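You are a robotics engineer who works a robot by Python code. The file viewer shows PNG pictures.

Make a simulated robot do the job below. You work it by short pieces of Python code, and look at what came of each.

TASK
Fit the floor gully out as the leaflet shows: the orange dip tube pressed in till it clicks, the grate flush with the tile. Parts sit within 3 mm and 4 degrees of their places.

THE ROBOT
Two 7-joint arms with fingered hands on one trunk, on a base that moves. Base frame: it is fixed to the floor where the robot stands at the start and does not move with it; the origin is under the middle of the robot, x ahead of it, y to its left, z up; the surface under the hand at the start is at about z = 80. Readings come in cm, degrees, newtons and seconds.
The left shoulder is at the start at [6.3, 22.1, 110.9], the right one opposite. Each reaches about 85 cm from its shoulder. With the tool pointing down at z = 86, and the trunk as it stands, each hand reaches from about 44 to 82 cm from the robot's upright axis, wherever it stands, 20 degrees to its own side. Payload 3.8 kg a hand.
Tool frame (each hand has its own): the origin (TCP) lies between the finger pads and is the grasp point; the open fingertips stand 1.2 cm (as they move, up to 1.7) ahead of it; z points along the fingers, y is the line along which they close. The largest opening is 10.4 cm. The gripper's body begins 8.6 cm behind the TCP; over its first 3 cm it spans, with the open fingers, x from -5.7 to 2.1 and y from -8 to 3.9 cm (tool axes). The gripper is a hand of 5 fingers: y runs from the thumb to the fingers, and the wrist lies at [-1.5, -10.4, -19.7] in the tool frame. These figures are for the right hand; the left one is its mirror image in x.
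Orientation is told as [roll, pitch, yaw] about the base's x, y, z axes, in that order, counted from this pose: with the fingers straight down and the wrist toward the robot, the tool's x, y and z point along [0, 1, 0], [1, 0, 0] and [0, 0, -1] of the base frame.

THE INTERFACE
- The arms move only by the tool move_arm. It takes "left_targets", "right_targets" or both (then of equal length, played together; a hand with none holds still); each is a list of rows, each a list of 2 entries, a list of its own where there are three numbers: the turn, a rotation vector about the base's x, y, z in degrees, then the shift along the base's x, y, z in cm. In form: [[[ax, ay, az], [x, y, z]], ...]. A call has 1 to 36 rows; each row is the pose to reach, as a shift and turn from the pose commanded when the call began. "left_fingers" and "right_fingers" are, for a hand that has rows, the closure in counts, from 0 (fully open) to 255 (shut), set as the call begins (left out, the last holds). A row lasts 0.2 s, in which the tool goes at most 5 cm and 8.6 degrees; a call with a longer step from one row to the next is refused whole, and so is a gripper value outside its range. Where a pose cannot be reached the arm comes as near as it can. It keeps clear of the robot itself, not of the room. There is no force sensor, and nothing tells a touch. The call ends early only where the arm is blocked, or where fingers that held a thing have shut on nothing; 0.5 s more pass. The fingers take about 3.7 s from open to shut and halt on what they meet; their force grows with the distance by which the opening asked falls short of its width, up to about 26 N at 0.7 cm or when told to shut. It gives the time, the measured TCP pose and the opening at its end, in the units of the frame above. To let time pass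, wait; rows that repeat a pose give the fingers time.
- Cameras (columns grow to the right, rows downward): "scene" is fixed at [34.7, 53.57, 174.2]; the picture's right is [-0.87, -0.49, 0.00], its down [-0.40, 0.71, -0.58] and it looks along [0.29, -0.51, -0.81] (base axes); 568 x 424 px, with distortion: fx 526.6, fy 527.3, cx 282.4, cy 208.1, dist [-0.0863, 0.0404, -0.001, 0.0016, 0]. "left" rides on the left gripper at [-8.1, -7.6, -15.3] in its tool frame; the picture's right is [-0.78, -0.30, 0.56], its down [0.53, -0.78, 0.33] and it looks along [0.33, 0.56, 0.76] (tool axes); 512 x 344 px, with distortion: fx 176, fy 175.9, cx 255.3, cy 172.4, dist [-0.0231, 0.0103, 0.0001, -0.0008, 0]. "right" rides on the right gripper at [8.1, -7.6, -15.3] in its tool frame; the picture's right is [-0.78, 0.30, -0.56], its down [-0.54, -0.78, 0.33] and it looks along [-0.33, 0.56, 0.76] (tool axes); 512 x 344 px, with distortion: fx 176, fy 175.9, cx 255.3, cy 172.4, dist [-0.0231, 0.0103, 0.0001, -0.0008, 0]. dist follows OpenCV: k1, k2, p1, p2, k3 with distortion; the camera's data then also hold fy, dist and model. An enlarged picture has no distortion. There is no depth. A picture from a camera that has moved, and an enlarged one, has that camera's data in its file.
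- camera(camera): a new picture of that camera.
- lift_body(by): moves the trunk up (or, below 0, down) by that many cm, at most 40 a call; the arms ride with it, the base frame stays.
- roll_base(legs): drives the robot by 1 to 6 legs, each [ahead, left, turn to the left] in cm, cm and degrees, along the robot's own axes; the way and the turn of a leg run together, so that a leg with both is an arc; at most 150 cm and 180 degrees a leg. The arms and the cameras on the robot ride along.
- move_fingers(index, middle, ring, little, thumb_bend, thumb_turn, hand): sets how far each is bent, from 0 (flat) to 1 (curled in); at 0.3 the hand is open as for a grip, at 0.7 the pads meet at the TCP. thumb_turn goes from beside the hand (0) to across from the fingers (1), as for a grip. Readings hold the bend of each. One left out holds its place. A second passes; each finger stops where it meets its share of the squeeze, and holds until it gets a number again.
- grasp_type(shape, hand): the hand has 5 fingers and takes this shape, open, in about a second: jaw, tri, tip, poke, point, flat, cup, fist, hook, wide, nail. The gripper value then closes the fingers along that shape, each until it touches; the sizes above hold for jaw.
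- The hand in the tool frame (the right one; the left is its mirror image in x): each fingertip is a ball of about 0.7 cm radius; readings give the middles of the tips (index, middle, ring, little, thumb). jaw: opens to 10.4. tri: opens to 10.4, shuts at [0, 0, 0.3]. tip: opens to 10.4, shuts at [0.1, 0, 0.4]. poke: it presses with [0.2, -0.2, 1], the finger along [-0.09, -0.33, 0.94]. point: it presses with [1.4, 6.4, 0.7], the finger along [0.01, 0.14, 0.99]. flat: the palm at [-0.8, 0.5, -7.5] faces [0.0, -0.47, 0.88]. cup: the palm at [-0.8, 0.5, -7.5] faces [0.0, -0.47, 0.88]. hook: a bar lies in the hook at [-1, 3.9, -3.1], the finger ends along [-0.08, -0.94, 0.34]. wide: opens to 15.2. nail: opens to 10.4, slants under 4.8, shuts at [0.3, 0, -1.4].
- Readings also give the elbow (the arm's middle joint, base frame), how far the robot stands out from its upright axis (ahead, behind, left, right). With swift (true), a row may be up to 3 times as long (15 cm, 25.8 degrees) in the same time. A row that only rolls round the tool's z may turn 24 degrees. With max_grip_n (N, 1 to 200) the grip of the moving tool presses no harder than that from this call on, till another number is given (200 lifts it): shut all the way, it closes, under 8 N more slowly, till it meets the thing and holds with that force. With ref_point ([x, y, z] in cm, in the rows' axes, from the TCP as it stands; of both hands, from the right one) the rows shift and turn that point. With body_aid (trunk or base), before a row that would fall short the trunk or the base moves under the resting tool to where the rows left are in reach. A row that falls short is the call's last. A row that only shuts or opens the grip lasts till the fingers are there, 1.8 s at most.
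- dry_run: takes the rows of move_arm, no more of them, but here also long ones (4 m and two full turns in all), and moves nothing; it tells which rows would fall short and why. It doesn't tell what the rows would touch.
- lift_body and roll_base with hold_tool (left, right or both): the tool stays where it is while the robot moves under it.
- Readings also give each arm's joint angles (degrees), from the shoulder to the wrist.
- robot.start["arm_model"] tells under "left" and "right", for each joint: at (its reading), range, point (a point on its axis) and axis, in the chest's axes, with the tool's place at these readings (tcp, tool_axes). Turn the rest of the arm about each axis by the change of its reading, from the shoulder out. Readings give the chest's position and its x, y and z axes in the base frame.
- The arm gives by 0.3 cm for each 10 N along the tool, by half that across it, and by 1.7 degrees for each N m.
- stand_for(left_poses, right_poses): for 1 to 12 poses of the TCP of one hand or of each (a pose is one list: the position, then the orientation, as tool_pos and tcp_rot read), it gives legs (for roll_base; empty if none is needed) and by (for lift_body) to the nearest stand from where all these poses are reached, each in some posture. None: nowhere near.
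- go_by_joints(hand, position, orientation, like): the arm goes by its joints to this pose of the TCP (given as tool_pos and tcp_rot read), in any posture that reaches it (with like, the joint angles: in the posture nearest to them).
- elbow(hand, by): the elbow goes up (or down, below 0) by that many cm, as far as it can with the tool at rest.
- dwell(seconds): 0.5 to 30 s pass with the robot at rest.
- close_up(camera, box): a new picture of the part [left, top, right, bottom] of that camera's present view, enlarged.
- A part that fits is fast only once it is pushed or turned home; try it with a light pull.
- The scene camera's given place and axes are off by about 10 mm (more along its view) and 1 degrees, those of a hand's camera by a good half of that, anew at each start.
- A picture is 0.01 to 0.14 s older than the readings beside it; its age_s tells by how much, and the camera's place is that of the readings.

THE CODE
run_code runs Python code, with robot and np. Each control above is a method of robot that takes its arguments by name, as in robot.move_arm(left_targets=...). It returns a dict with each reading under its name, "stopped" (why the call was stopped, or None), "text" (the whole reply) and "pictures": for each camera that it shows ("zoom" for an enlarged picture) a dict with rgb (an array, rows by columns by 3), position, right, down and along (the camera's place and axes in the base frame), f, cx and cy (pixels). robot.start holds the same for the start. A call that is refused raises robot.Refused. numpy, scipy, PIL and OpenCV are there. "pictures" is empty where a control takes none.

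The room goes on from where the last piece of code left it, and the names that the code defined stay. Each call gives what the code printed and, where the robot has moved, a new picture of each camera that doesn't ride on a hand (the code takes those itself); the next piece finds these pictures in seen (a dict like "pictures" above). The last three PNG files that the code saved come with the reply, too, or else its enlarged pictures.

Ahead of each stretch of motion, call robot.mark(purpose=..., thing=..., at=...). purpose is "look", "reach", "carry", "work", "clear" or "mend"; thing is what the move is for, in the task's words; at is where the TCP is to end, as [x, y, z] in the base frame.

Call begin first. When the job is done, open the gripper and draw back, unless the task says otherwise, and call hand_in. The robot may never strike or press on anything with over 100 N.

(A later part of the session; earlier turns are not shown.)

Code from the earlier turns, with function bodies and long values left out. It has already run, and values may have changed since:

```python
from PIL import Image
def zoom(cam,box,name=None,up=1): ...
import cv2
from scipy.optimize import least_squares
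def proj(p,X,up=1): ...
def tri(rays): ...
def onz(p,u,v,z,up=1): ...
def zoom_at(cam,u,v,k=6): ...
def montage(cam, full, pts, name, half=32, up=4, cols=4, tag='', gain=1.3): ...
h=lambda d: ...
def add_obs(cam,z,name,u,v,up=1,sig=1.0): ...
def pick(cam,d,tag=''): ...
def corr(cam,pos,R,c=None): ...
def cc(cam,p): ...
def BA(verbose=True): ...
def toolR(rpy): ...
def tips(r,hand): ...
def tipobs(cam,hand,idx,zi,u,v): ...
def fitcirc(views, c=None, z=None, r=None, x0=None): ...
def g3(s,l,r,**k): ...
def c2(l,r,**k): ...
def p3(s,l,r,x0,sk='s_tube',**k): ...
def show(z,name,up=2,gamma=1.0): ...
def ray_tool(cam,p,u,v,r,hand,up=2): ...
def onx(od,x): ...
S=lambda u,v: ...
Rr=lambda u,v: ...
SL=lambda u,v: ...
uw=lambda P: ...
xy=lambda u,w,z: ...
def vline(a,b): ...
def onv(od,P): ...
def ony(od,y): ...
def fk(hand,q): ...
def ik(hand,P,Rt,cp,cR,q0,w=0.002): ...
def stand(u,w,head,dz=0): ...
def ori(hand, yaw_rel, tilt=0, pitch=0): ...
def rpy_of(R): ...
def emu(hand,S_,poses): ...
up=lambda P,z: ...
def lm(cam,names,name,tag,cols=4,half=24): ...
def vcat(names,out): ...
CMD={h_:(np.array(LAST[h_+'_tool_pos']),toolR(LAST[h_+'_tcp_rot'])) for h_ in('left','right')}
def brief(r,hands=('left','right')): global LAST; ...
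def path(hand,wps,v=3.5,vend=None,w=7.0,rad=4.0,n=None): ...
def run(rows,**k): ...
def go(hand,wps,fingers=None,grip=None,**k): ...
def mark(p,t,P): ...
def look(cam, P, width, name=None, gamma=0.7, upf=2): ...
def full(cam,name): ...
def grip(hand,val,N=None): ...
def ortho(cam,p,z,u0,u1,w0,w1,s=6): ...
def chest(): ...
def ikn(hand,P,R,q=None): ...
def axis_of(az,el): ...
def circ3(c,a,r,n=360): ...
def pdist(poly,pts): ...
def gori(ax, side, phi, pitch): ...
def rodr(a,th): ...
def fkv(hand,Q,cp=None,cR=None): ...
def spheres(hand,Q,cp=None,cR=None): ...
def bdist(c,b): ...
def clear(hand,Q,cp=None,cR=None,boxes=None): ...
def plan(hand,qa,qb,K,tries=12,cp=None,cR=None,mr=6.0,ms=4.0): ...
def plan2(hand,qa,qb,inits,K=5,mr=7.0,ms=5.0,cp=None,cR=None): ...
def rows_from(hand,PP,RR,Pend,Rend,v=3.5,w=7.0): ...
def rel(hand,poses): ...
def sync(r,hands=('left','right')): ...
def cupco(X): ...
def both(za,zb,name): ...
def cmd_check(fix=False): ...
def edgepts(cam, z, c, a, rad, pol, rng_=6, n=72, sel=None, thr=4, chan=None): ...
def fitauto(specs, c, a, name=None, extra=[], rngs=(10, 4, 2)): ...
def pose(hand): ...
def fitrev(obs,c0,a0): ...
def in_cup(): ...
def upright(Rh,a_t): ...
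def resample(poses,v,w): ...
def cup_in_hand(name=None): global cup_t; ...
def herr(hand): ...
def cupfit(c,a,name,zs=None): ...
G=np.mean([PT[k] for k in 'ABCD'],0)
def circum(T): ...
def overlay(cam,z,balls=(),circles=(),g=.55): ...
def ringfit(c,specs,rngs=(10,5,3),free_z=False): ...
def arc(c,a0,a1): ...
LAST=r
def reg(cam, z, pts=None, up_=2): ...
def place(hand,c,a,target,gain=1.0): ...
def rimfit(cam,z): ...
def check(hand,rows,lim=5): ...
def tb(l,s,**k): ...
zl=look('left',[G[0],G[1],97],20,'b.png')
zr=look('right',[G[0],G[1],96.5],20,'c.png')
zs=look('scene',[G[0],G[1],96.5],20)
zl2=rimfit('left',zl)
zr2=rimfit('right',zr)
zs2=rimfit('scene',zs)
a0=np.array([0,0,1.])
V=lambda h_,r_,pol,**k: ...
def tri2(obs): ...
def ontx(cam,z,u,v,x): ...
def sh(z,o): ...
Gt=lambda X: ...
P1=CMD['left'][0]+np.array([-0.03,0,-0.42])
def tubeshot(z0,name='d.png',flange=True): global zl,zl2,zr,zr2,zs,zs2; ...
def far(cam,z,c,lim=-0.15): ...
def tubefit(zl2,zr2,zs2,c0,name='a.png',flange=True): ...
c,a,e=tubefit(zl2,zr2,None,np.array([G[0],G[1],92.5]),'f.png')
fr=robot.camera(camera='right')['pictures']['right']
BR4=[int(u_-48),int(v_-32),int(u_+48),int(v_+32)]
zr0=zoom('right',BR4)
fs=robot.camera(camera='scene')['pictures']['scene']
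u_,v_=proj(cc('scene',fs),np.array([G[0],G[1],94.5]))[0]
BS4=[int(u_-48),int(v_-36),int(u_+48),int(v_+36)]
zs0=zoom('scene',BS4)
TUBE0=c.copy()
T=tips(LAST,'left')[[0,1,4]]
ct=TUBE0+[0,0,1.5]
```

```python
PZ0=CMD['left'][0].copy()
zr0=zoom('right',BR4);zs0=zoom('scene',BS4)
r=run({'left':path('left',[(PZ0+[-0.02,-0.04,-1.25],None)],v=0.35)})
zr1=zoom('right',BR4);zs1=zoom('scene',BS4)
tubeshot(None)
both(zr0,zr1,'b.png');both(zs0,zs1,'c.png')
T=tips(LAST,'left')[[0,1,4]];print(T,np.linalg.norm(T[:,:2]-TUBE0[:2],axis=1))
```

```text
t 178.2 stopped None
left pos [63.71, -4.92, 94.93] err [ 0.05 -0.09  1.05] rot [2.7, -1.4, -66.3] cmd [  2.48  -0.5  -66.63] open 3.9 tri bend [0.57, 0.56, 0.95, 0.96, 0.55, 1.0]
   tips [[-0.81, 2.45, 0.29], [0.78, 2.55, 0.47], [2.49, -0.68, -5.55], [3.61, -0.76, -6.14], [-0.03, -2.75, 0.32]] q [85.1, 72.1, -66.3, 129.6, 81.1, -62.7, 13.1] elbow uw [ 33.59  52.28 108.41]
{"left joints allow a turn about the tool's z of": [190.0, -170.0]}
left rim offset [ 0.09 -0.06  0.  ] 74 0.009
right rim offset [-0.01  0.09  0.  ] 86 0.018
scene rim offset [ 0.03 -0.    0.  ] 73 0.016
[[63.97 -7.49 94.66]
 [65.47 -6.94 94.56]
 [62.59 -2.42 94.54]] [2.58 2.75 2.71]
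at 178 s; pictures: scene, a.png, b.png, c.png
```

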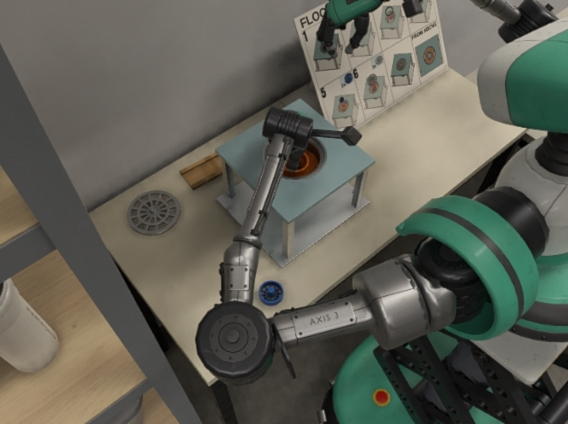

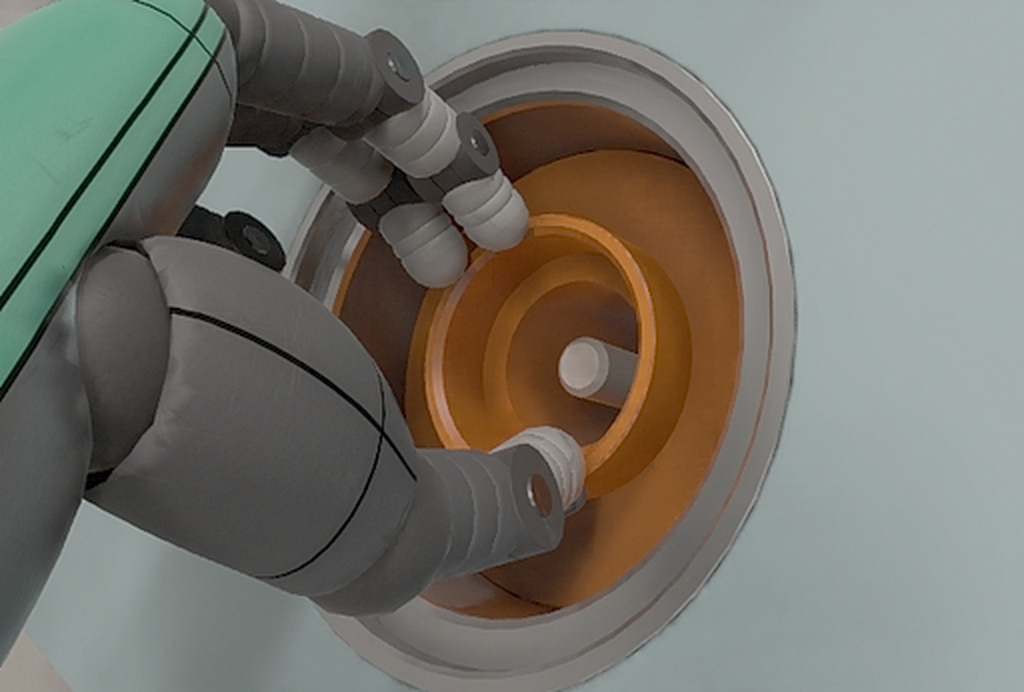

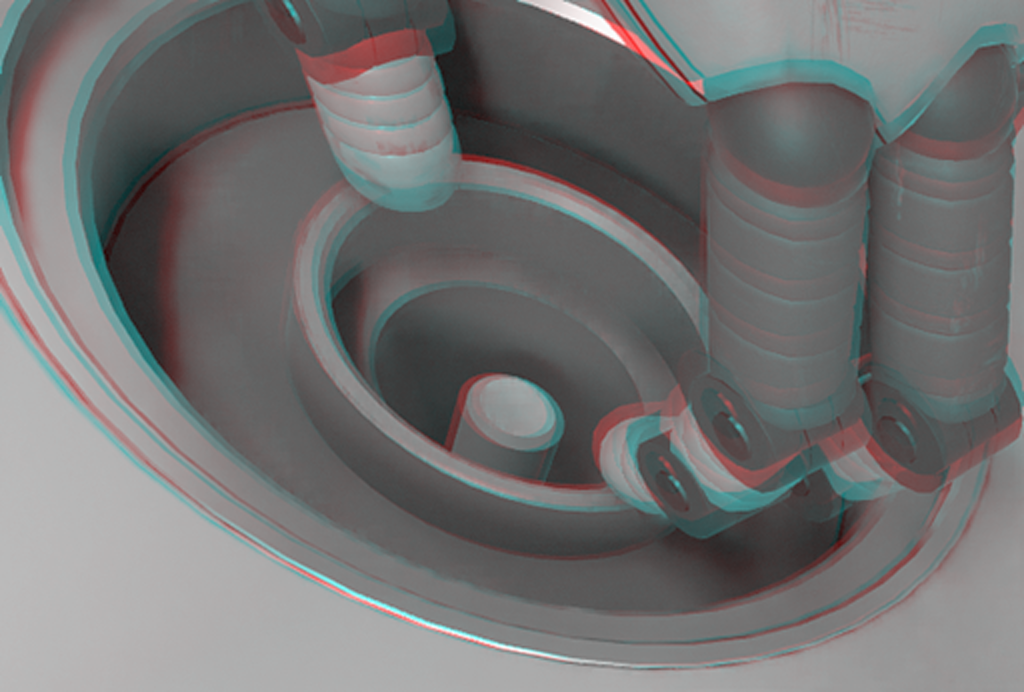

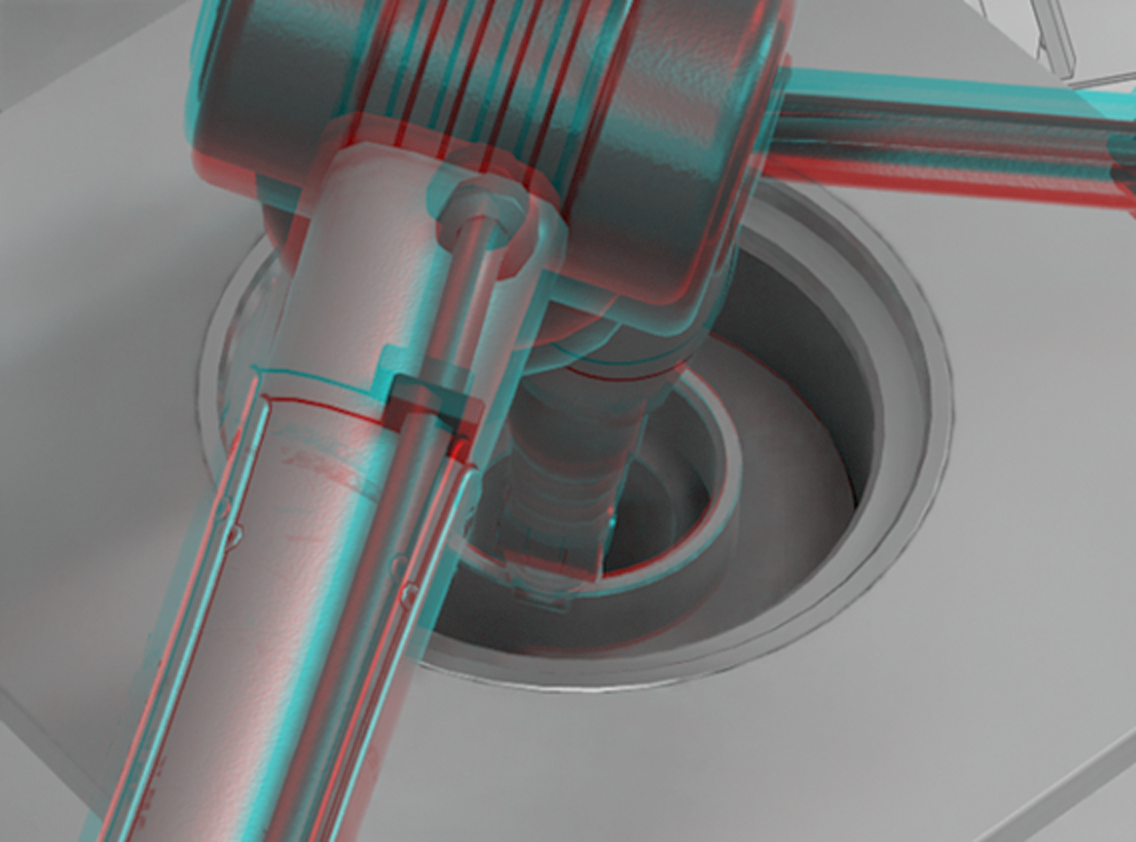

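```python
def tubepos(zr_,zs_,c0):
    zr_=rimfit('right',zr_);zs_=rimfit('scene',zs_)
    c=c0.copy()
    for rg_ in (8,4,3):
        obs=[]
        for cam,z in (('right',zr_),('scene',zs_)):
            rgb=z['rgb'].astype(float);org=(rgb[...,0]-rgb[...,2])/(rgb.sum(-1)+1)>0.25
            org=cv2.erode(org.astype('uint8'),np.ones((7,7),'uint8'))
            for h_,rad in ((1.4,2.45),(-.03,1.8)):
                pts=edgepts(cam,z,c+[0,0,h_],a0,rad,1,rg_,n=140,thr=1.0,sel=far(cam,z,c,-.4))
                pts=np.array([p for p in pts if org[int(p[1]),int(p[0])]])
                if len(pts): obs.append((cc(cam,z),h_,rad,pts))
        f=lambda x:np.concatenate([pdist(proj(q,circ3(x+[0,0,h_],a0,rad,180)),pts)*((G-q['position'])@q['along'])/q['f'] for q,h_,rad,pts in obs])
        s=least_squares(f,c,loss='cauchy',f_scale=.03);c=s.x
    print(c.round(3).tolist(),[len(o[3]) for o in obs],np.median(np.abs(s.fun)).round(3));return c
cA=tubepos(zr0,zs0,TUBE0);cB=tubepos(zr1,zs1,TUBE0);print((cB-cA).round(3).tolist())
c,a,e=tubefit(zl2,zr2,None,TUBE0,None);print(c,c-G,np.degrees(a[:2]),e)
show(zr1,'i.png',2,.6)
```

```text
right rim offset [0.   0.04 0.  ] 49 0.014
scene rim offset [ 0.03 -0.    0.  ] 77 0.014
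[63.672, -4.962, 92.289] [52, 69, 27, 42] 0.007
right rim offset [-0.04  0.12  0.  ] 52 0.015
scene rim offset [ 0.02 -0.01  0.  ] 73 0.008
[63.547, -5.062, 92.373] [49, 71, 27, 5] 0.008
[-0.125, -0.1, 0.084]
[63.59 -4.92 92.24] [-0.03  0.01 -3.29] [0.17 0.26] 0.017
at 178 s; pictures: i.png
```

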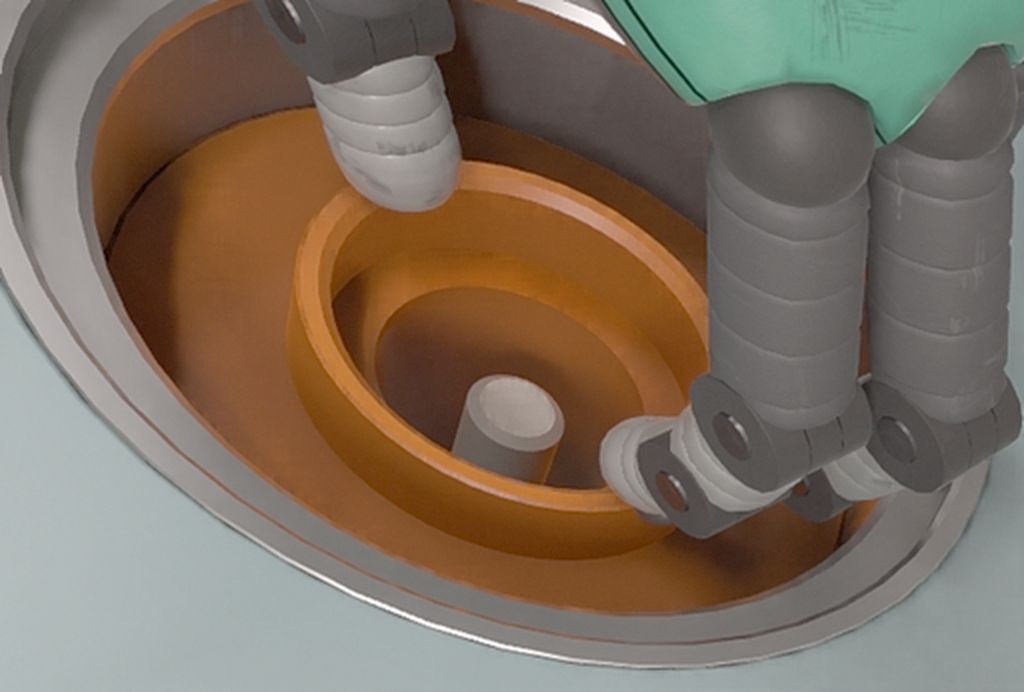

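```python
def crop(z,box,k=6,g=.5):
    a=(255*(z['rgb'][box[1]:box[3],box[0]:box[2]]/255.)**g).astype('uint8');return cv2.resize(a,None,fx=k,fy=k,interpolation=cv2.INTER_CUBIC)
bx=(300,150,450,335)
Image.fromarray(np.hstack([crop(zs0,bx,4),crop(zs1,bx,4)])).save('j.png')
def shift(za,zb,box):
    g=lambda z:cv2.GaussianBlur(np.log(z['rgb'].astype(np.float32).mean(-1)+5),(0,0),.8)
    A=g(za);B=g(zb);hp=lambda x:x-cv2.GaussianBlur(x,(0,0),4);A=hp(A);B=hp(B)
    t=A[box[1]:box[3],box[0]:box[2]];s=B[box[1]-8:box[3]+8,box[0]-8:box[2]+8]
    m=cv2.matchTemplate(cv2.resize(s,None,fx=8,fy=8,interpolation=cv2.INTER_CUBIC),cv2.resize(t,None,fx=8,fy=8,interpolation=cv2.INTER_CUBIC),cv2.TM_CCOEFF_NORMED)
    _,mx,_,l=cv2.minMaxLoc(m);return np.array(l)/8-8,round(mx,2)
print('scene collar',shift(zs0,zs1,(322,240,376,296)),shift(zs0,zs1,(348,190,376,280)),'flange',shift(zs0,zs1,(370,170,430,250)))
q=cc('scene',zs0);X=TUBE0+[0,0,1.5]
Js=np.array([proj(q,X+d)[0]-proj(q,X)[0] for d in np.eye(3)*.1]).T*10;print(Js)
print('right collar',shift(zr0,zr1,(140,95,200,230)),'post',shift(zr0,zr1,(225,182,285,226)),'rim',shift(zr0,zr1,(10,10,60,140)))
q=cc('right',zr0);Jr=np.array([proj(q,X+d)[0]-proj(q,X)[0] for d in np.eye(3)*.1]).T*10;print(Jr)
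```

```text
scene collar (array([0.62, 2.75]), 0.98) (array([0.5 , 2.88]), 0.98) flange (array([0.12, 2.25]), 0.93)
[[-26.6  -13.86   0.71]
 [-11.03  20.33 -19.32]]
right collar (array([3.12, 3.  ]), 0.93) post (array([4.25, 0.88]), 0.99) rim (array([6.12, 0.38]), 0.94)
[[ 36.44 -15.6    5.91]
 [ -1.97 -31.01 -19.52]]
at 178 s; pictures: j.png
```

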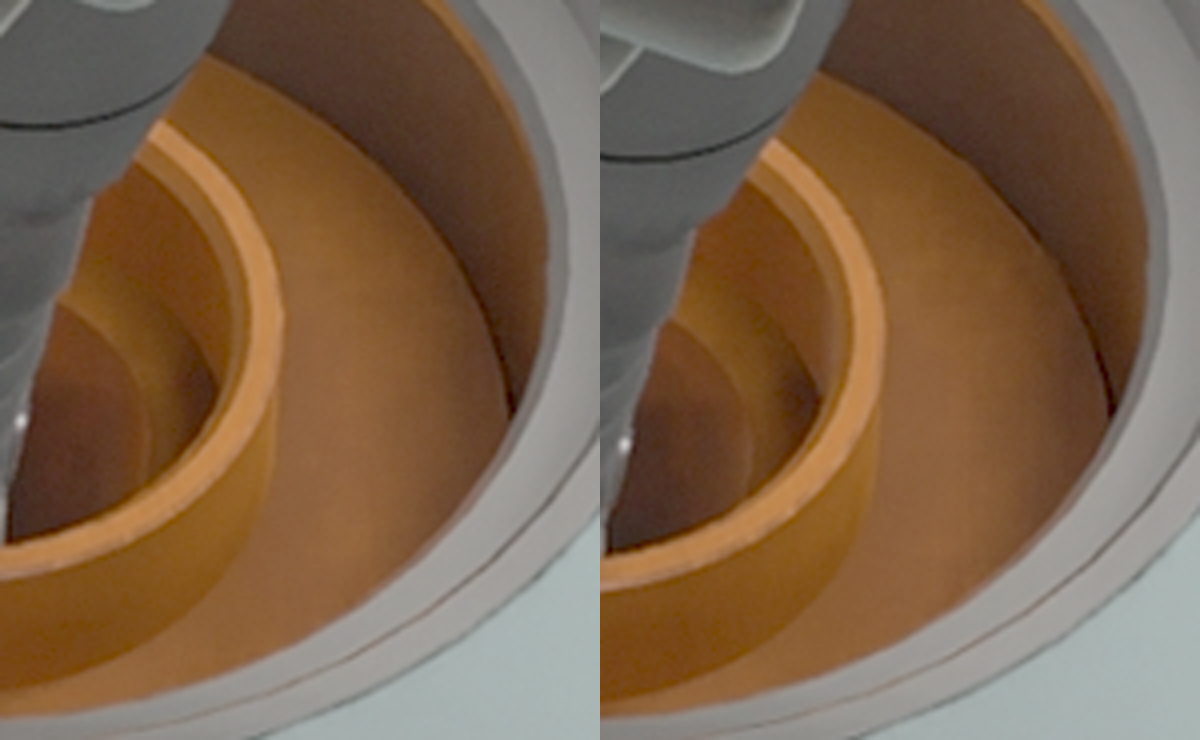

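```python
r=run({'left':path('left',[(CMD['left'][0]+[0,0,-0.5],None)],n=3)})
zr3=zoom('right',BR4);zs3=zoom('scene',BS4)
def moved(zsA,zsB,zrA,zrB):
    print('scene collar',shift(zsA,zsB,(322,240,376,296)),shift(zsA,zsB,(348,200,376,280)),'flange',shift(zsA,zsB,(370,180,425,250)))
    print('right collar',shift(zrA,zrB,(140,105,200,230)),'post',shift(zrA,zrB,(225,182,285,226)),'rim',shift(zrA,zrB,(10,10,60,140)))
moved(zs1,zs3,zr1,zr3)
both(zr1,zr3,'b.png');both(zs1,zs3,'c.png')
```

```text
t 179.2 stopped None
left pos [63.72, -4.96, 95.05] err [ 0.06 -0.13  1.67] rot [2.7, -2.1, -66.3] cmd [  2.48  -0.5  -66.63] open 3.73 tri bend [0.57, 0.56, 0.95, 0.96, 0.55, 1.0]
   tips [[-0.84, 2.48, 0.43], [0.9, 2.64, 0.39], [2.49, -0.68, -5.55], [3.61, -0.76, -6.14], [-0.03, -2.75, 0.32]] q [84.8, 72.3, -66.2, 129.6, 80.8, -61.9, 13.0] elbow uw [ 33.42  52.81 108.84]
{"left joints allow a turn about the tool's z of": [190.0, -170.0]}
scene collar (array([0., 0.]), 1.0) (array([0., 0.]), 1.0) flange (array([0., 0.]), 0.98)
right collar (array([4.75, 2.62]), 0.98) post (array([3.75, 2.25]), 0.99) rim (array([6.  , 2.62]), 0.97)
at 179 s; pictures: scene, b.png, c.png
```

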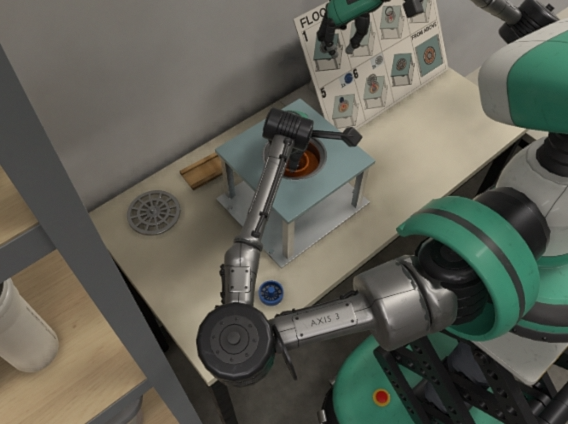

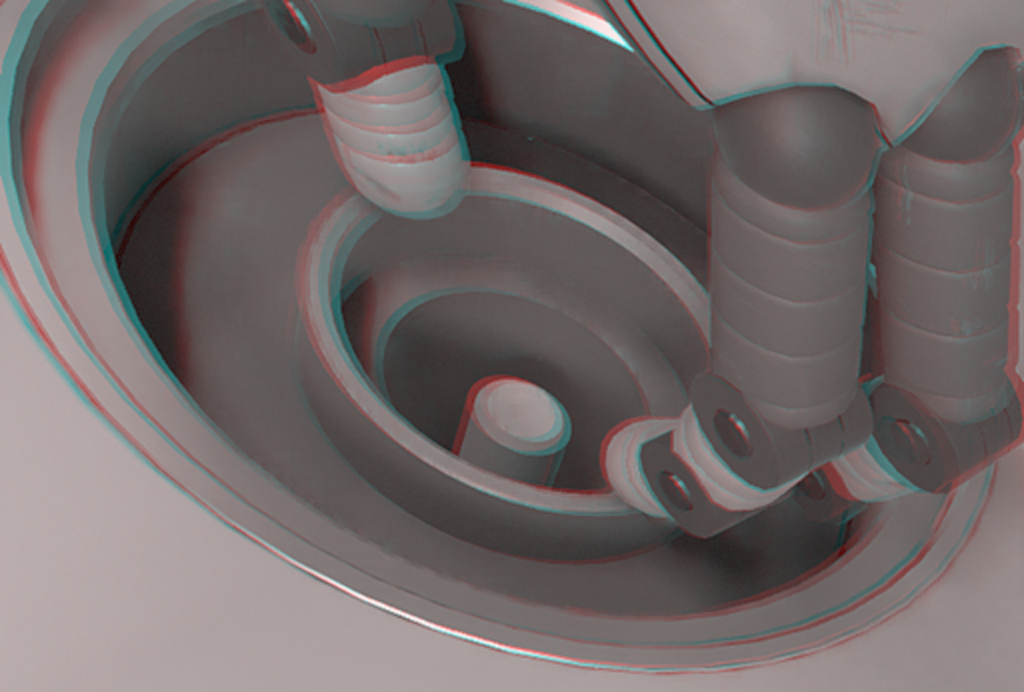

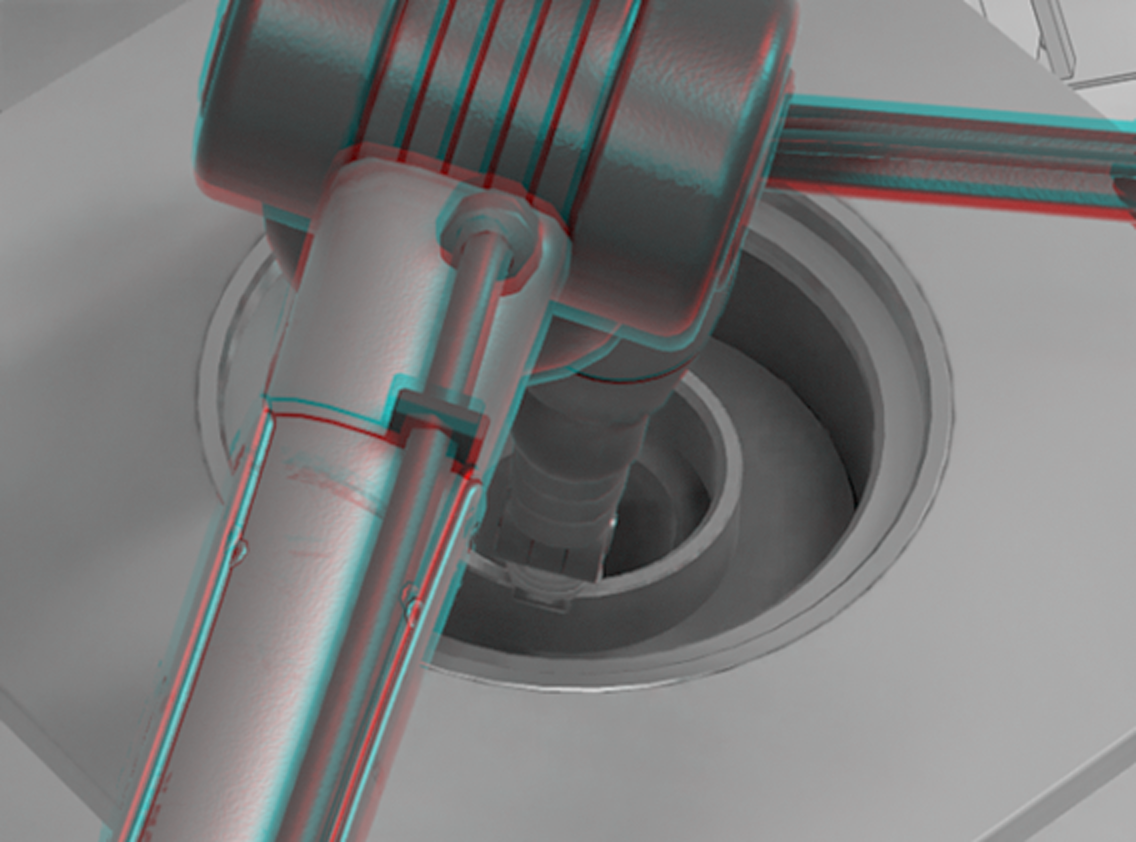

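```python
P1=np.array([PZ0[0]-.02,PZ0[1]-.04,97.9])
mark('reach','orange dip tube',[P1[0],P1[1],93.7])
r=run({'left':path('left',[(P1,None)],v=1.6)})
zr4=zoom('right',BR4);zs4=zoom('scene',BS4)
moved(zs3,zs4,zr3,zr4);moved(zs0,zs4,zr0,zr4)
both(zr0,zr4,'b.png');both(zs0,zs4,'c.png')
```

```text
t 181.3 stopped None
left pos [63.6, -5.0, 97.86] err [-0.06 -0.17 -0.04] rot [2.4, -0.5, -66.4] cmd [  2.48  -0.5  -66.63] open 3.82 tri bend [0.55, 0.56, 0.95, 0.96, 0.55, 1.0]
   tips [[-0.86, 2.62, 0.4], [0.9, 2.64, 0.39], [2.49, -0.68, -5.55], [3.61, -0.76, -6.14], [-0.02, -2.61, 0.3]] q [89.5, 70.6, -65.2, 128.2, 85.4, -67.4, 13.0] elbow uw [ 34.18  52.06 109.82]
{"left joints allow a turn about the tool's z of": [180.0, -170.0]}
scene collar (array([0.12, 0.  ]), 0.97) (array([0., 0.]), 0.97) flange (array([ 0.  , -0.12]), 0.96)
right collar (array([-8.  , -1.25]), 0.76) post (array([-8.  , -2.62]), 0.98) rim (array([-8.,  8.]), 0.41)
scene collar (array([0.62, 2.75]), 0.98) (array([0.62, 2.88]), 0.97) flange (array([0.5 , 2.62]), 0.93)
right collar (array([-1.62,  2.75]), 0.97) post (array([0.12, 0.62]), 0.99) rim (array([0.25, 0.38]), 0.94)
at 181 s; pictures: scene, b.png, c.png
```

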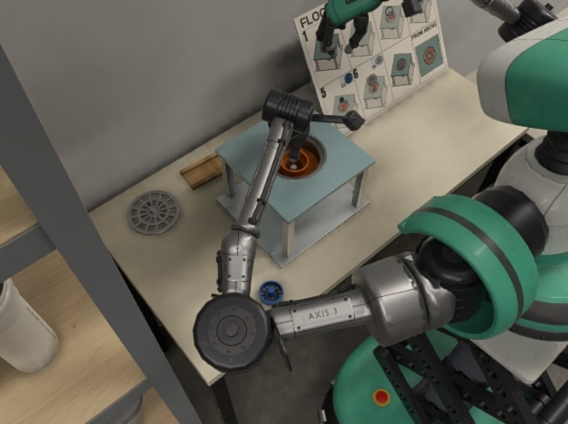

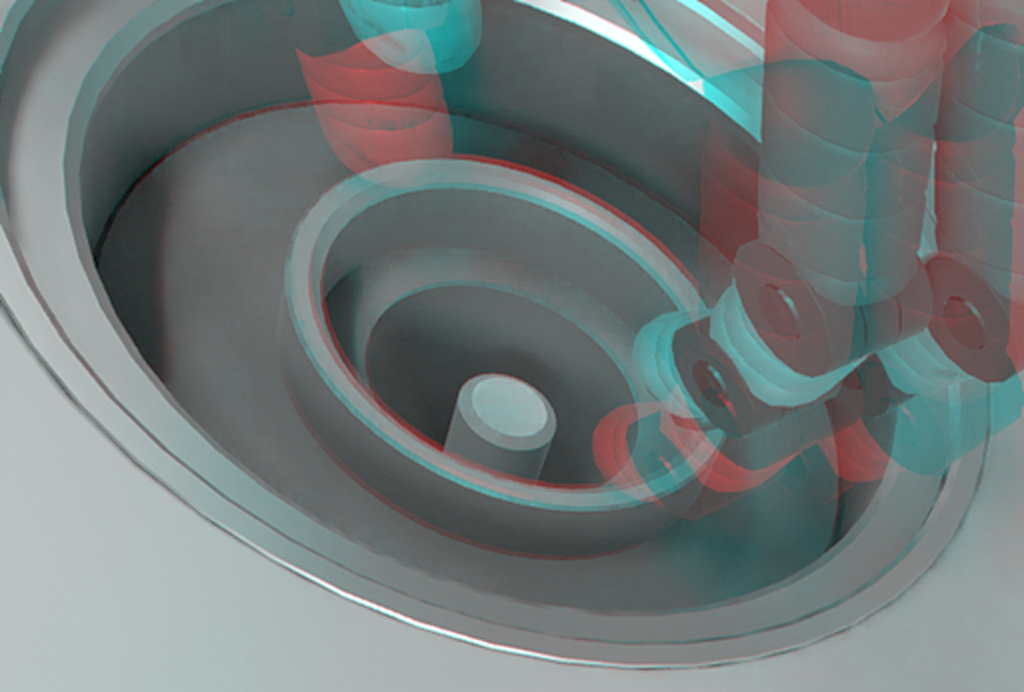

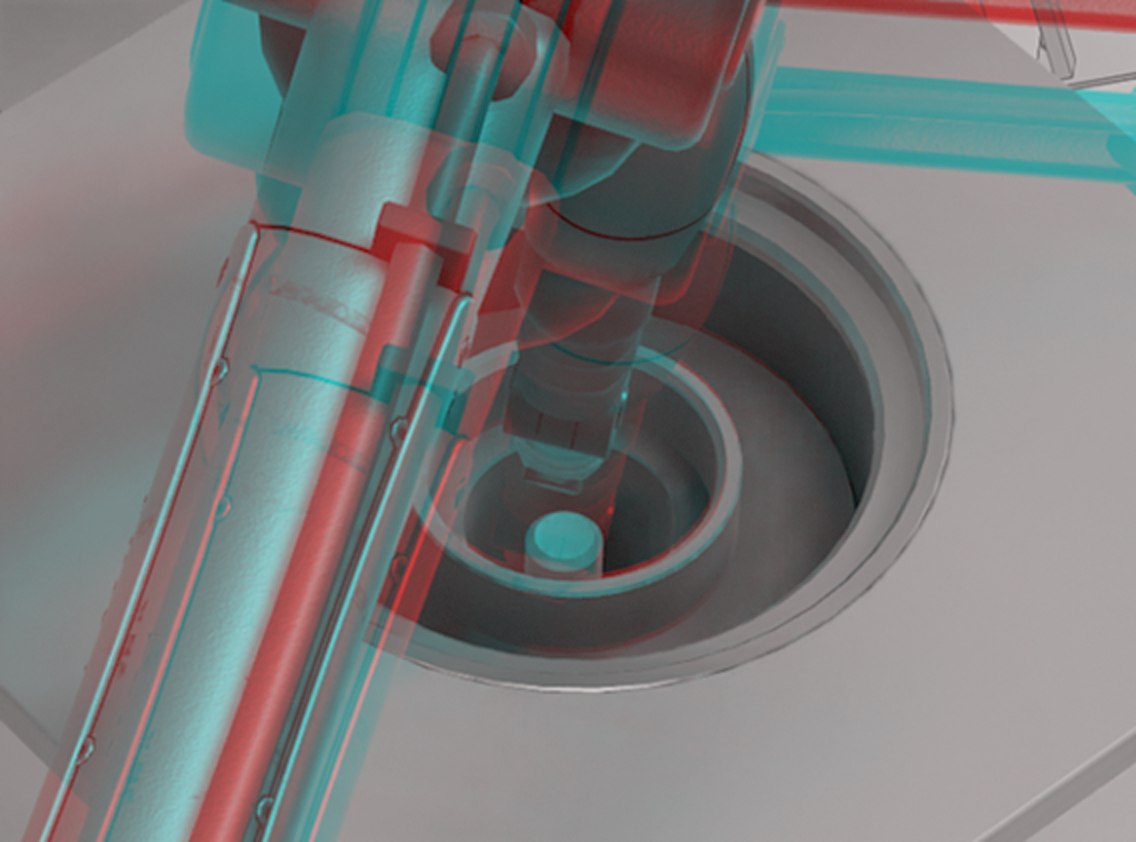

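```python
r=robot.grasp_type(shape='tip',hand='left');brief(r,('left',))
r=run({'left':path('left',[(np.array([P1[0],P1[1],97.2]),None)],n=8)},left_fingers=111)
tubeshot(None)
c,a,e=tubefit(zl2,zr2,zs2,TUBE0-[0,0,.13],None);print(c,c-G,np.degrees(a[:2]),e)
T=tips(LAST,'left');print(T,np.linalg.norm(T[:,:2]-c[:2],axis=1))
```

```text
t 182.2 stopped None
left pos [63.61, -5.0, 97.85] err [-0.05 -0.17 -0.05] rot [2.4, -0.5, -66.3] cmd [  2.48  -0.5  -66.63] open 9.72 tip bend [0.3, 0.92, 0.95, 0.96, 0.34, 0.98]
   tips [[-0.09, 5.81, 0.28], [0.89, -0.37, -4.51], [2.49, -0.68, -5.55], [3.61, -0.76, -6.14], [0.06, -5.94, 0.2]] q [89.5, 70.6, -65.2, 128.2, 85.4, -67.3, 13.0] elbow uw [ 34.18  52.06 109.82]
t 185.4 stopped None
left pos [63.66, -4.83, 97.06] err [ 0.   -0.   -0.14] rot [2.4, -0.5, -66.3] cmd [  2.48  -0.5  -66.63] open 5.76 tip bend [0.47, 0.93, 0.95, 0.96, 0.49, 1.0]
   tips [[-0.07, 3.6, 0.47], [0.9, -0.38, -4.75], [2.49, -0.68, -5.55], [3.56, -0.83, -6.13], [-0.05, -3.75, 0.35]] q [88.5, 71.0, -65.6, 128.6, 84.5, -66.4, 12.9] elbow uw [ 34.    51.96 109.19]
{"left joints allow a turn about the tool's z of": [190.0, -150.0]}
left rim offset [ 0.29 -0.22  0.  ] 77 0.019
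right rim offset [0.13 0.15 0.  ] 94 0.024
scene rim offset [0.04 0.   0.  ] 76 0.008
[63.6  -4.92 92.24] [-0.02  0.01 -3.28] [-0.01  0.81] 0.025
[[ 65.06  -8.15  96.62]
 [ 64.13  -4.16 101.84]
 [ 65.43  -3.26 102.7 ]
 [ 66.33  -2.69 103.33]
 [ 62.12  -1.41  96.68]] [3.55 0.92 2.47 3.51 3.8 ]
at 185 s; pictures: scene, a.png, b.png
```

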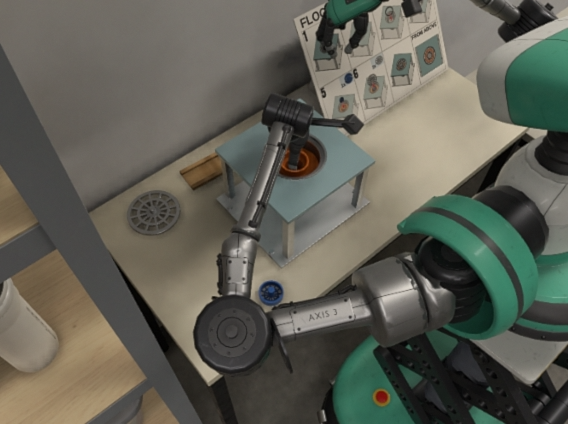

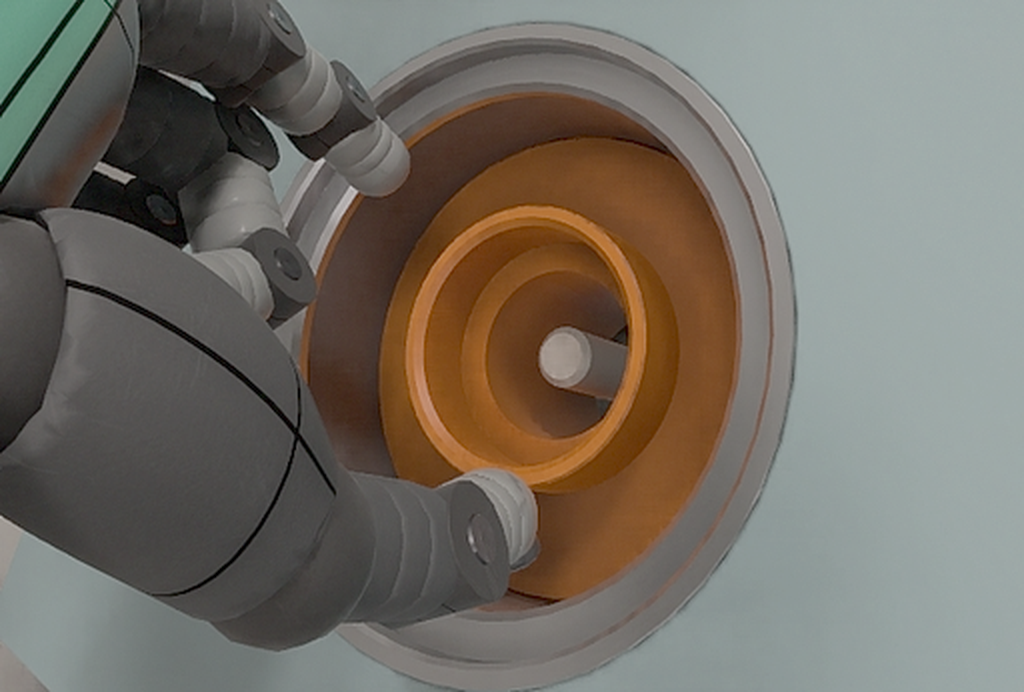

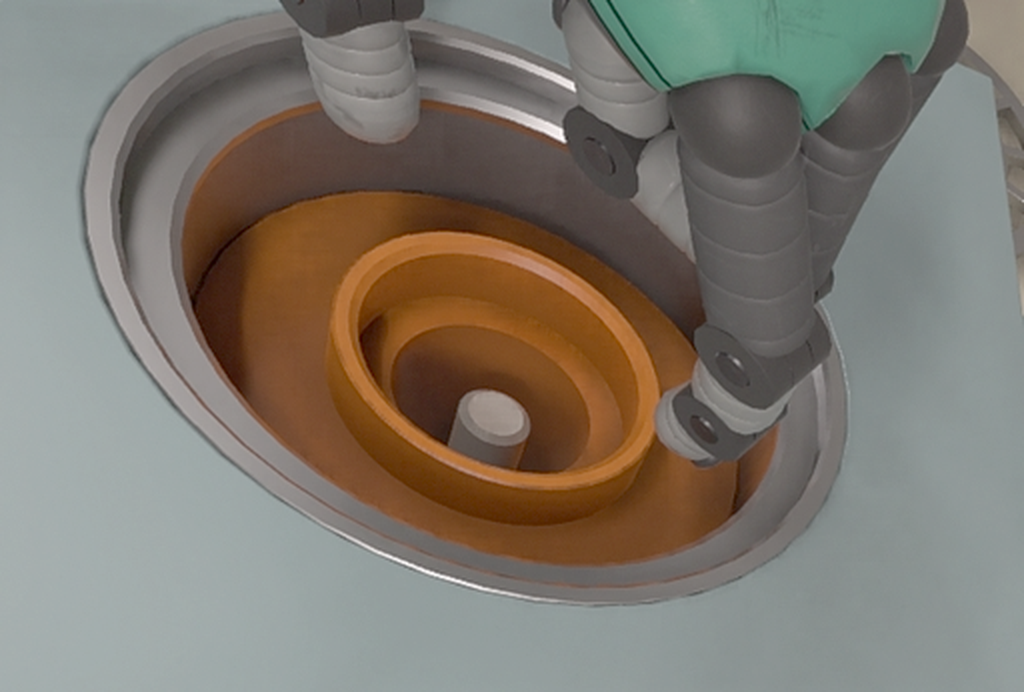

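```python
TUBE=c.copy()
Pm,Rm=pose('left')
for nm,o in (('iDIP',[('right',zr2,704,429),('left',zl2,357,92)]),('iPIP',[('right',zr2,733,368),('left',zl2,281,20)]),('mDIP',[('right',zr2,599,157),('left',zl2,286,263)]),
             ('itip',[('right',zr2,689,424),('left',zl2,378,163)]),('ttip',[('right',zr2,372,102),('left',zl2,498,508)])):
    X,e=tri2(o);print(nm,X,e,'tool',Rm.T@(X-Pm),'rel axis',Gt(X))
print('IP',ontx('left',zl2,481,539,-0.8))
T=tips(LAST,'left')[[0,4]];ct=TUBE+[0,0,1.5]
overlay('left',zl2,T,[(ct,2.88),(ct,2.55)]).save('a.png');overlay('right',zr2,T,[(ct,2.88),(ct,2.55)]).save('b.png')
```

```text
iDIP [64.51 -9.08 98.11] [0.03, 0.03] tool [-0.89  4.25 -1.05] rel axis [-0.87  4.16]
iPIP [ 64.12  -9.41 100.65] [0.02, 0.02] tool [-1.27  4.41 -3.61] rel axis [-1.35  4.3 ]
mDIP [ 63.92  -5.17 100.21] [0.07, 0.07] tool [ 0.23  0.44 -3.14] rel axis [0.17 0.34]
itip [65.06 -8.18 96.69] [0.06, 0.06] tool [-0.08  3.63  0.4 ] rel axis [0.   3.55]
ttip [62.27 -1.57 96.62] [0.02, 0.02] tool [ 0.02 -3.55  0.41] rel axis [ 0.11 -3.62]
IP [-0.8  -4.47 -1.91]
at 185 s; pictures: a.png, b.png
```

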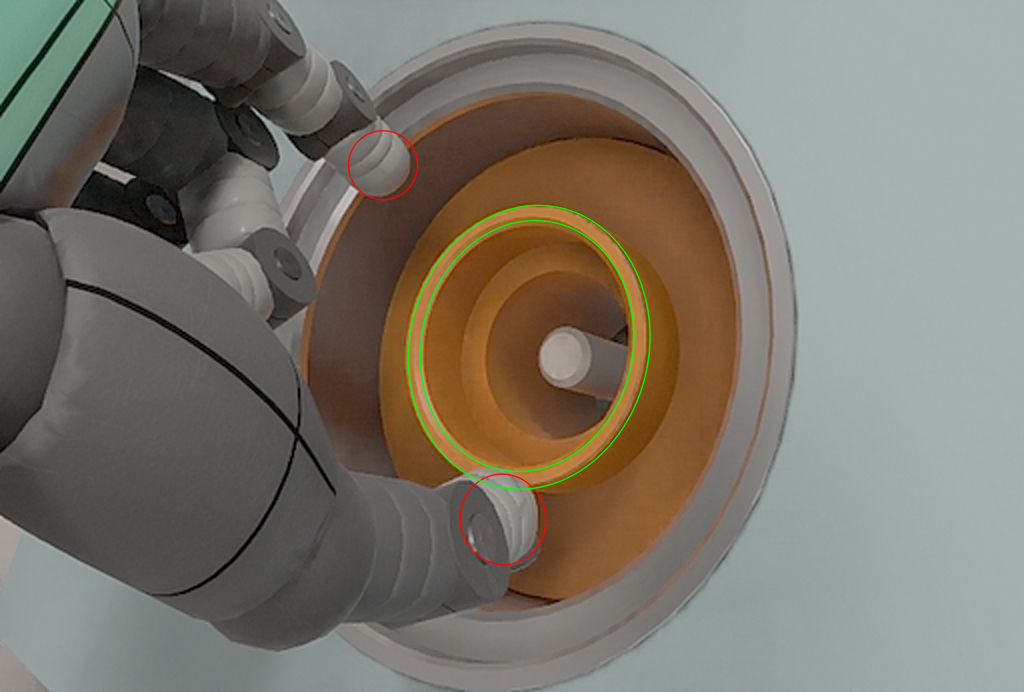

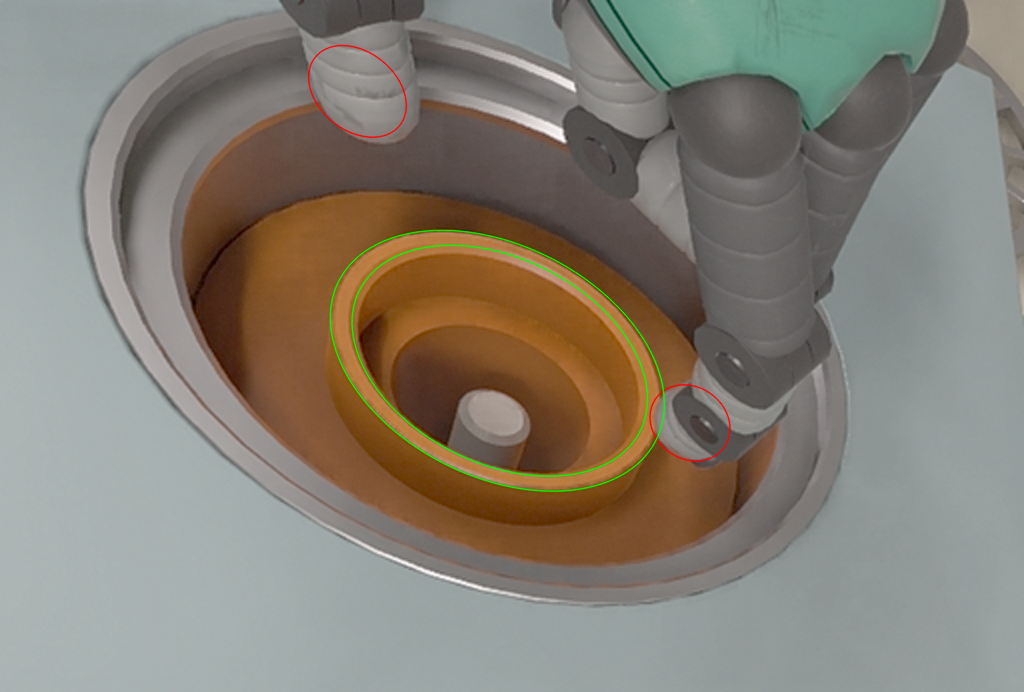

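```python
P2=CMD['left'][0]+CMD['left'][1]@np.array([-0.03,0.06,0]);P2[2]=93.95
mark('reach','orange dip tube',P2)
r=run({'left':path('left',[(P2,None)],v=1.0)})
zr5=zoom('right',BR4);zs5=zoom('scene',BS4)
if abs(herr('left')[2])<0.25:
    r=grip('left',255,6)
zr6=zoom('right',BR4);zs6=zoom('scene',BS4)
tubeshot(None);show(zs6,'c.png',2,.6)
```

```text
t 187.5 stopped None
left pos [63.68, -5.04, 93.74] err [ 0.03 -0.14 -0.21] rot [2.4, -0.5, -66.3] cmd [  2.48  -0.5  -66.63] open 5.76 tip bend [0.47, 0.93, 0.95, 0.96, 0.49, 1.0]
   tips [[-0.07, 3.6, 0.47], [0.9, -0.38, -4.75], [2.49, -0.68, -5.55], [3.56, -0.83, -6.13], [-0.05, -3.75, 0.35]] q [84.7, 71.6, -67.7, 129.5, 80.1, -62.5, 13.3] elbow uw [ 33.53  52.07 108.4 ]
{"left joints allow a turn about the tool's z of": [190.0, -170.0]}
t 188.7 stopped None
left pos [63.64, -5.05, 93.76] err [-0.01 -0.15 -0.19] rot [2.4, -0.5, -66.3] cmd [  2.48  -0.5  -66.63] open 5.09 tip bend [0.5, 0.96, 0.98, 0.99, 0.5, 1.0]
   tips [[-0.04, 3.16, 0.37], [0.9, -0.31, -5.19], [2.51, -0.71, -6.03], [3.58, -0.74, -6.65], [0.02, -3.49, 0.24]] q [84.7, 71.6, -67.7, 129.6, 80.0, -62.6, 13.4] elbow uw [ 33.53  52.07 108.4 ]
{"left joints allow a turn about the tool's z of": [190.0, -170.0]}
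left rim offset [ 0.2  -0.02  0.  ] 68 0.011
right rim offset [0.13 0.17 0.  ] 89 0.025
scene rim offset [ 0.03 -0.01  0.  ] 71 0.015
at 189 s; pictures: scene, a.png, b.png, c.png
```

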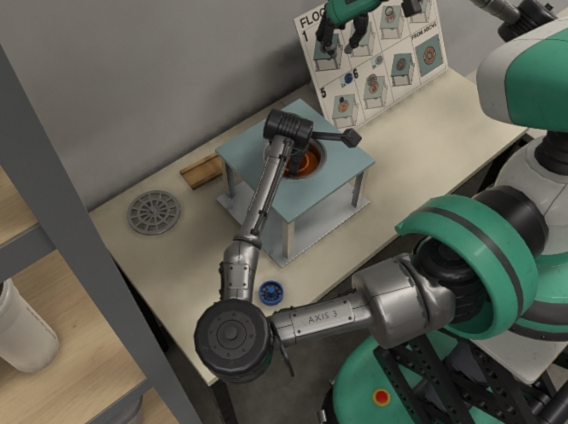

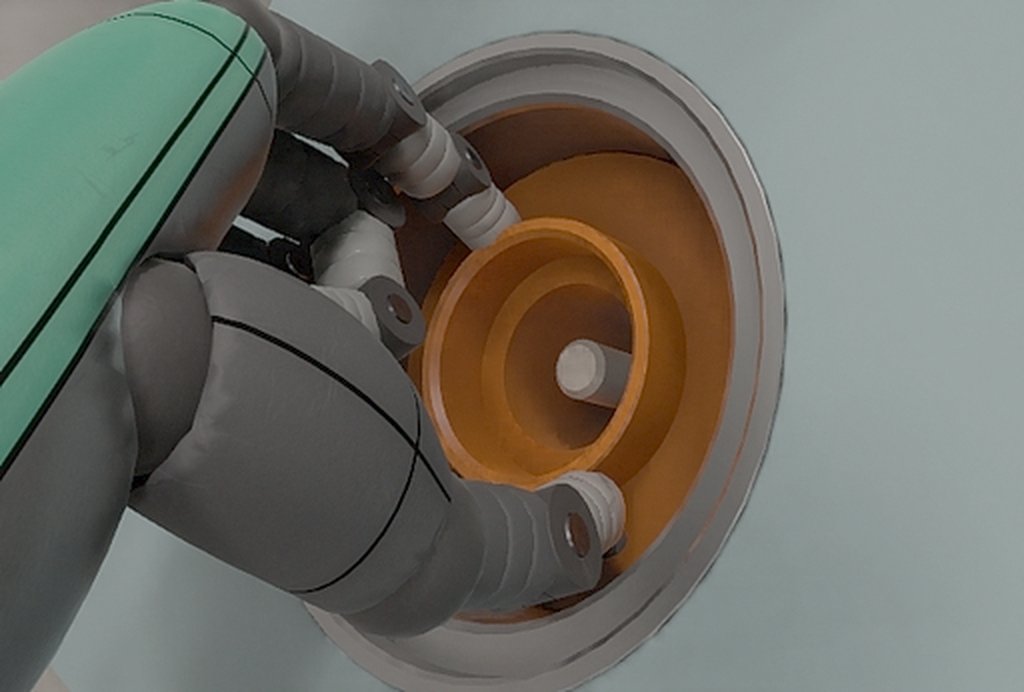

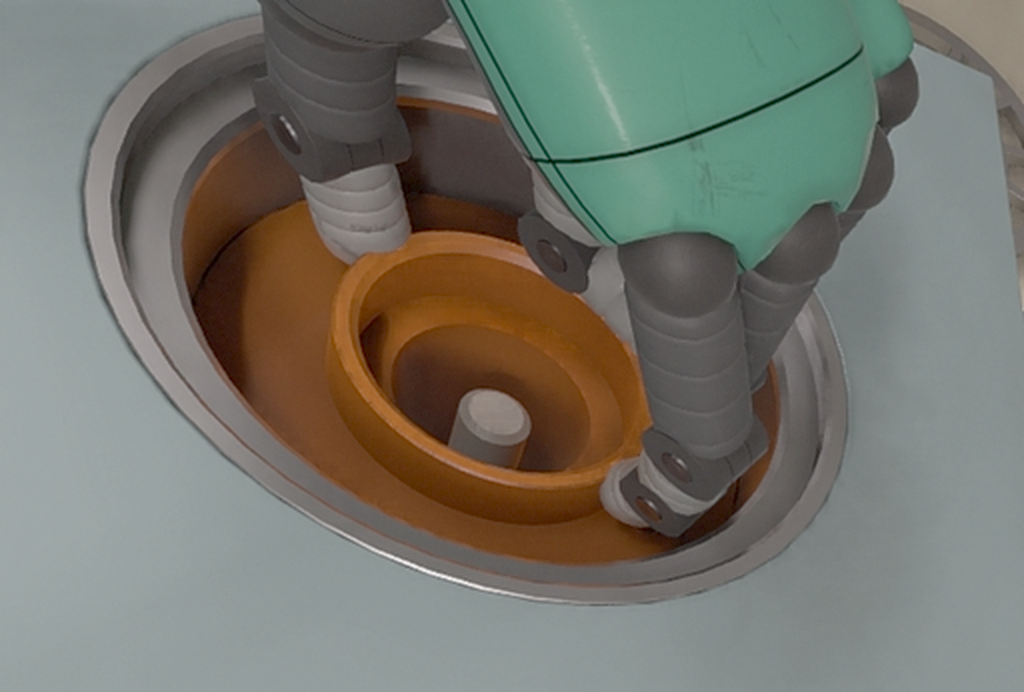

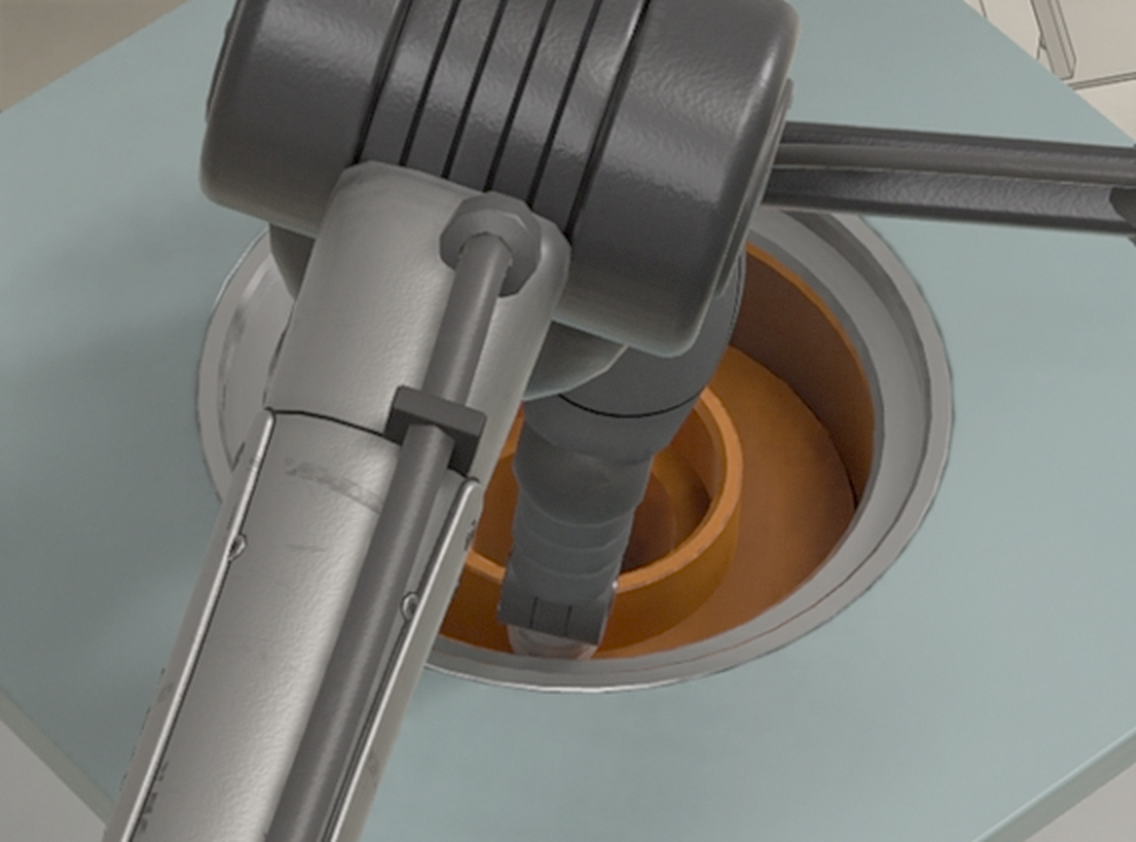

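```python
P3=CMD['left'][0]+[0,0,0.3]
mark('work','orange dip tube',P3)
r=run({'left':path('left',[(P3,None)],n=3)})
zr7=zoom('right',BR4);zs7=zoom('scene',BS4)
moved(zs6,zs7,zr6,zr7);moved(zs4,zs7,zr4,zr7)
both(zr6,zr7,'b.png');both(zs6,zs7,'c.png')
```

```text
t 189.7 stopped None
left pos [63.66, -4.86, 93.95] err [ 0.01  0.04 -0.3 ] rot [2.4, -0.4, -66.4] cmd [  2.48  -0.5  -66.63] open 5.07 tip bend [0.5, 1.0, 1.0, 1.0, 0.5, 1.0]
   tips [[-0.04, 3.16, 0.37], [0.91, -0.14, -5.85], [2.49, -0.55, -6.47], [3.71, -0.61, -7.05], [0.02, -3.49, 0.24]] q [84.8, 71.6, -67.5, 129.5, 80.4, -62.7, 13.2] elbow uw [ 33.91  52.33 108.85]
{"left joints allow a turn about the tool's z of": [190.0, -170.0]}
scene collar (array([ 0.  , -0.12]), 0.99) (array([0., 0.]), 0.99) flange (array([0., 0.]), 0.98)
right collar (array([-0.75, -0.5 ]), 0.98) post (array([-0.75, -0.5 ]), 0.99) rim (array([-1. , -0.5]), 0.99)
scene collar (array([-0.12,  0.12]), 0.97) (array([0., 0.]), 0.98) flange (array([-0.12, -0.12]), 0.95)
right collar (array([-1.5 , -0.62]), 0.97) post (array([-1.12, -0.75]), 0.99) rim (array([-1.88, -0.5 ]), 0.91)
at 190 s; pictures: scene, b.png, c.png
```

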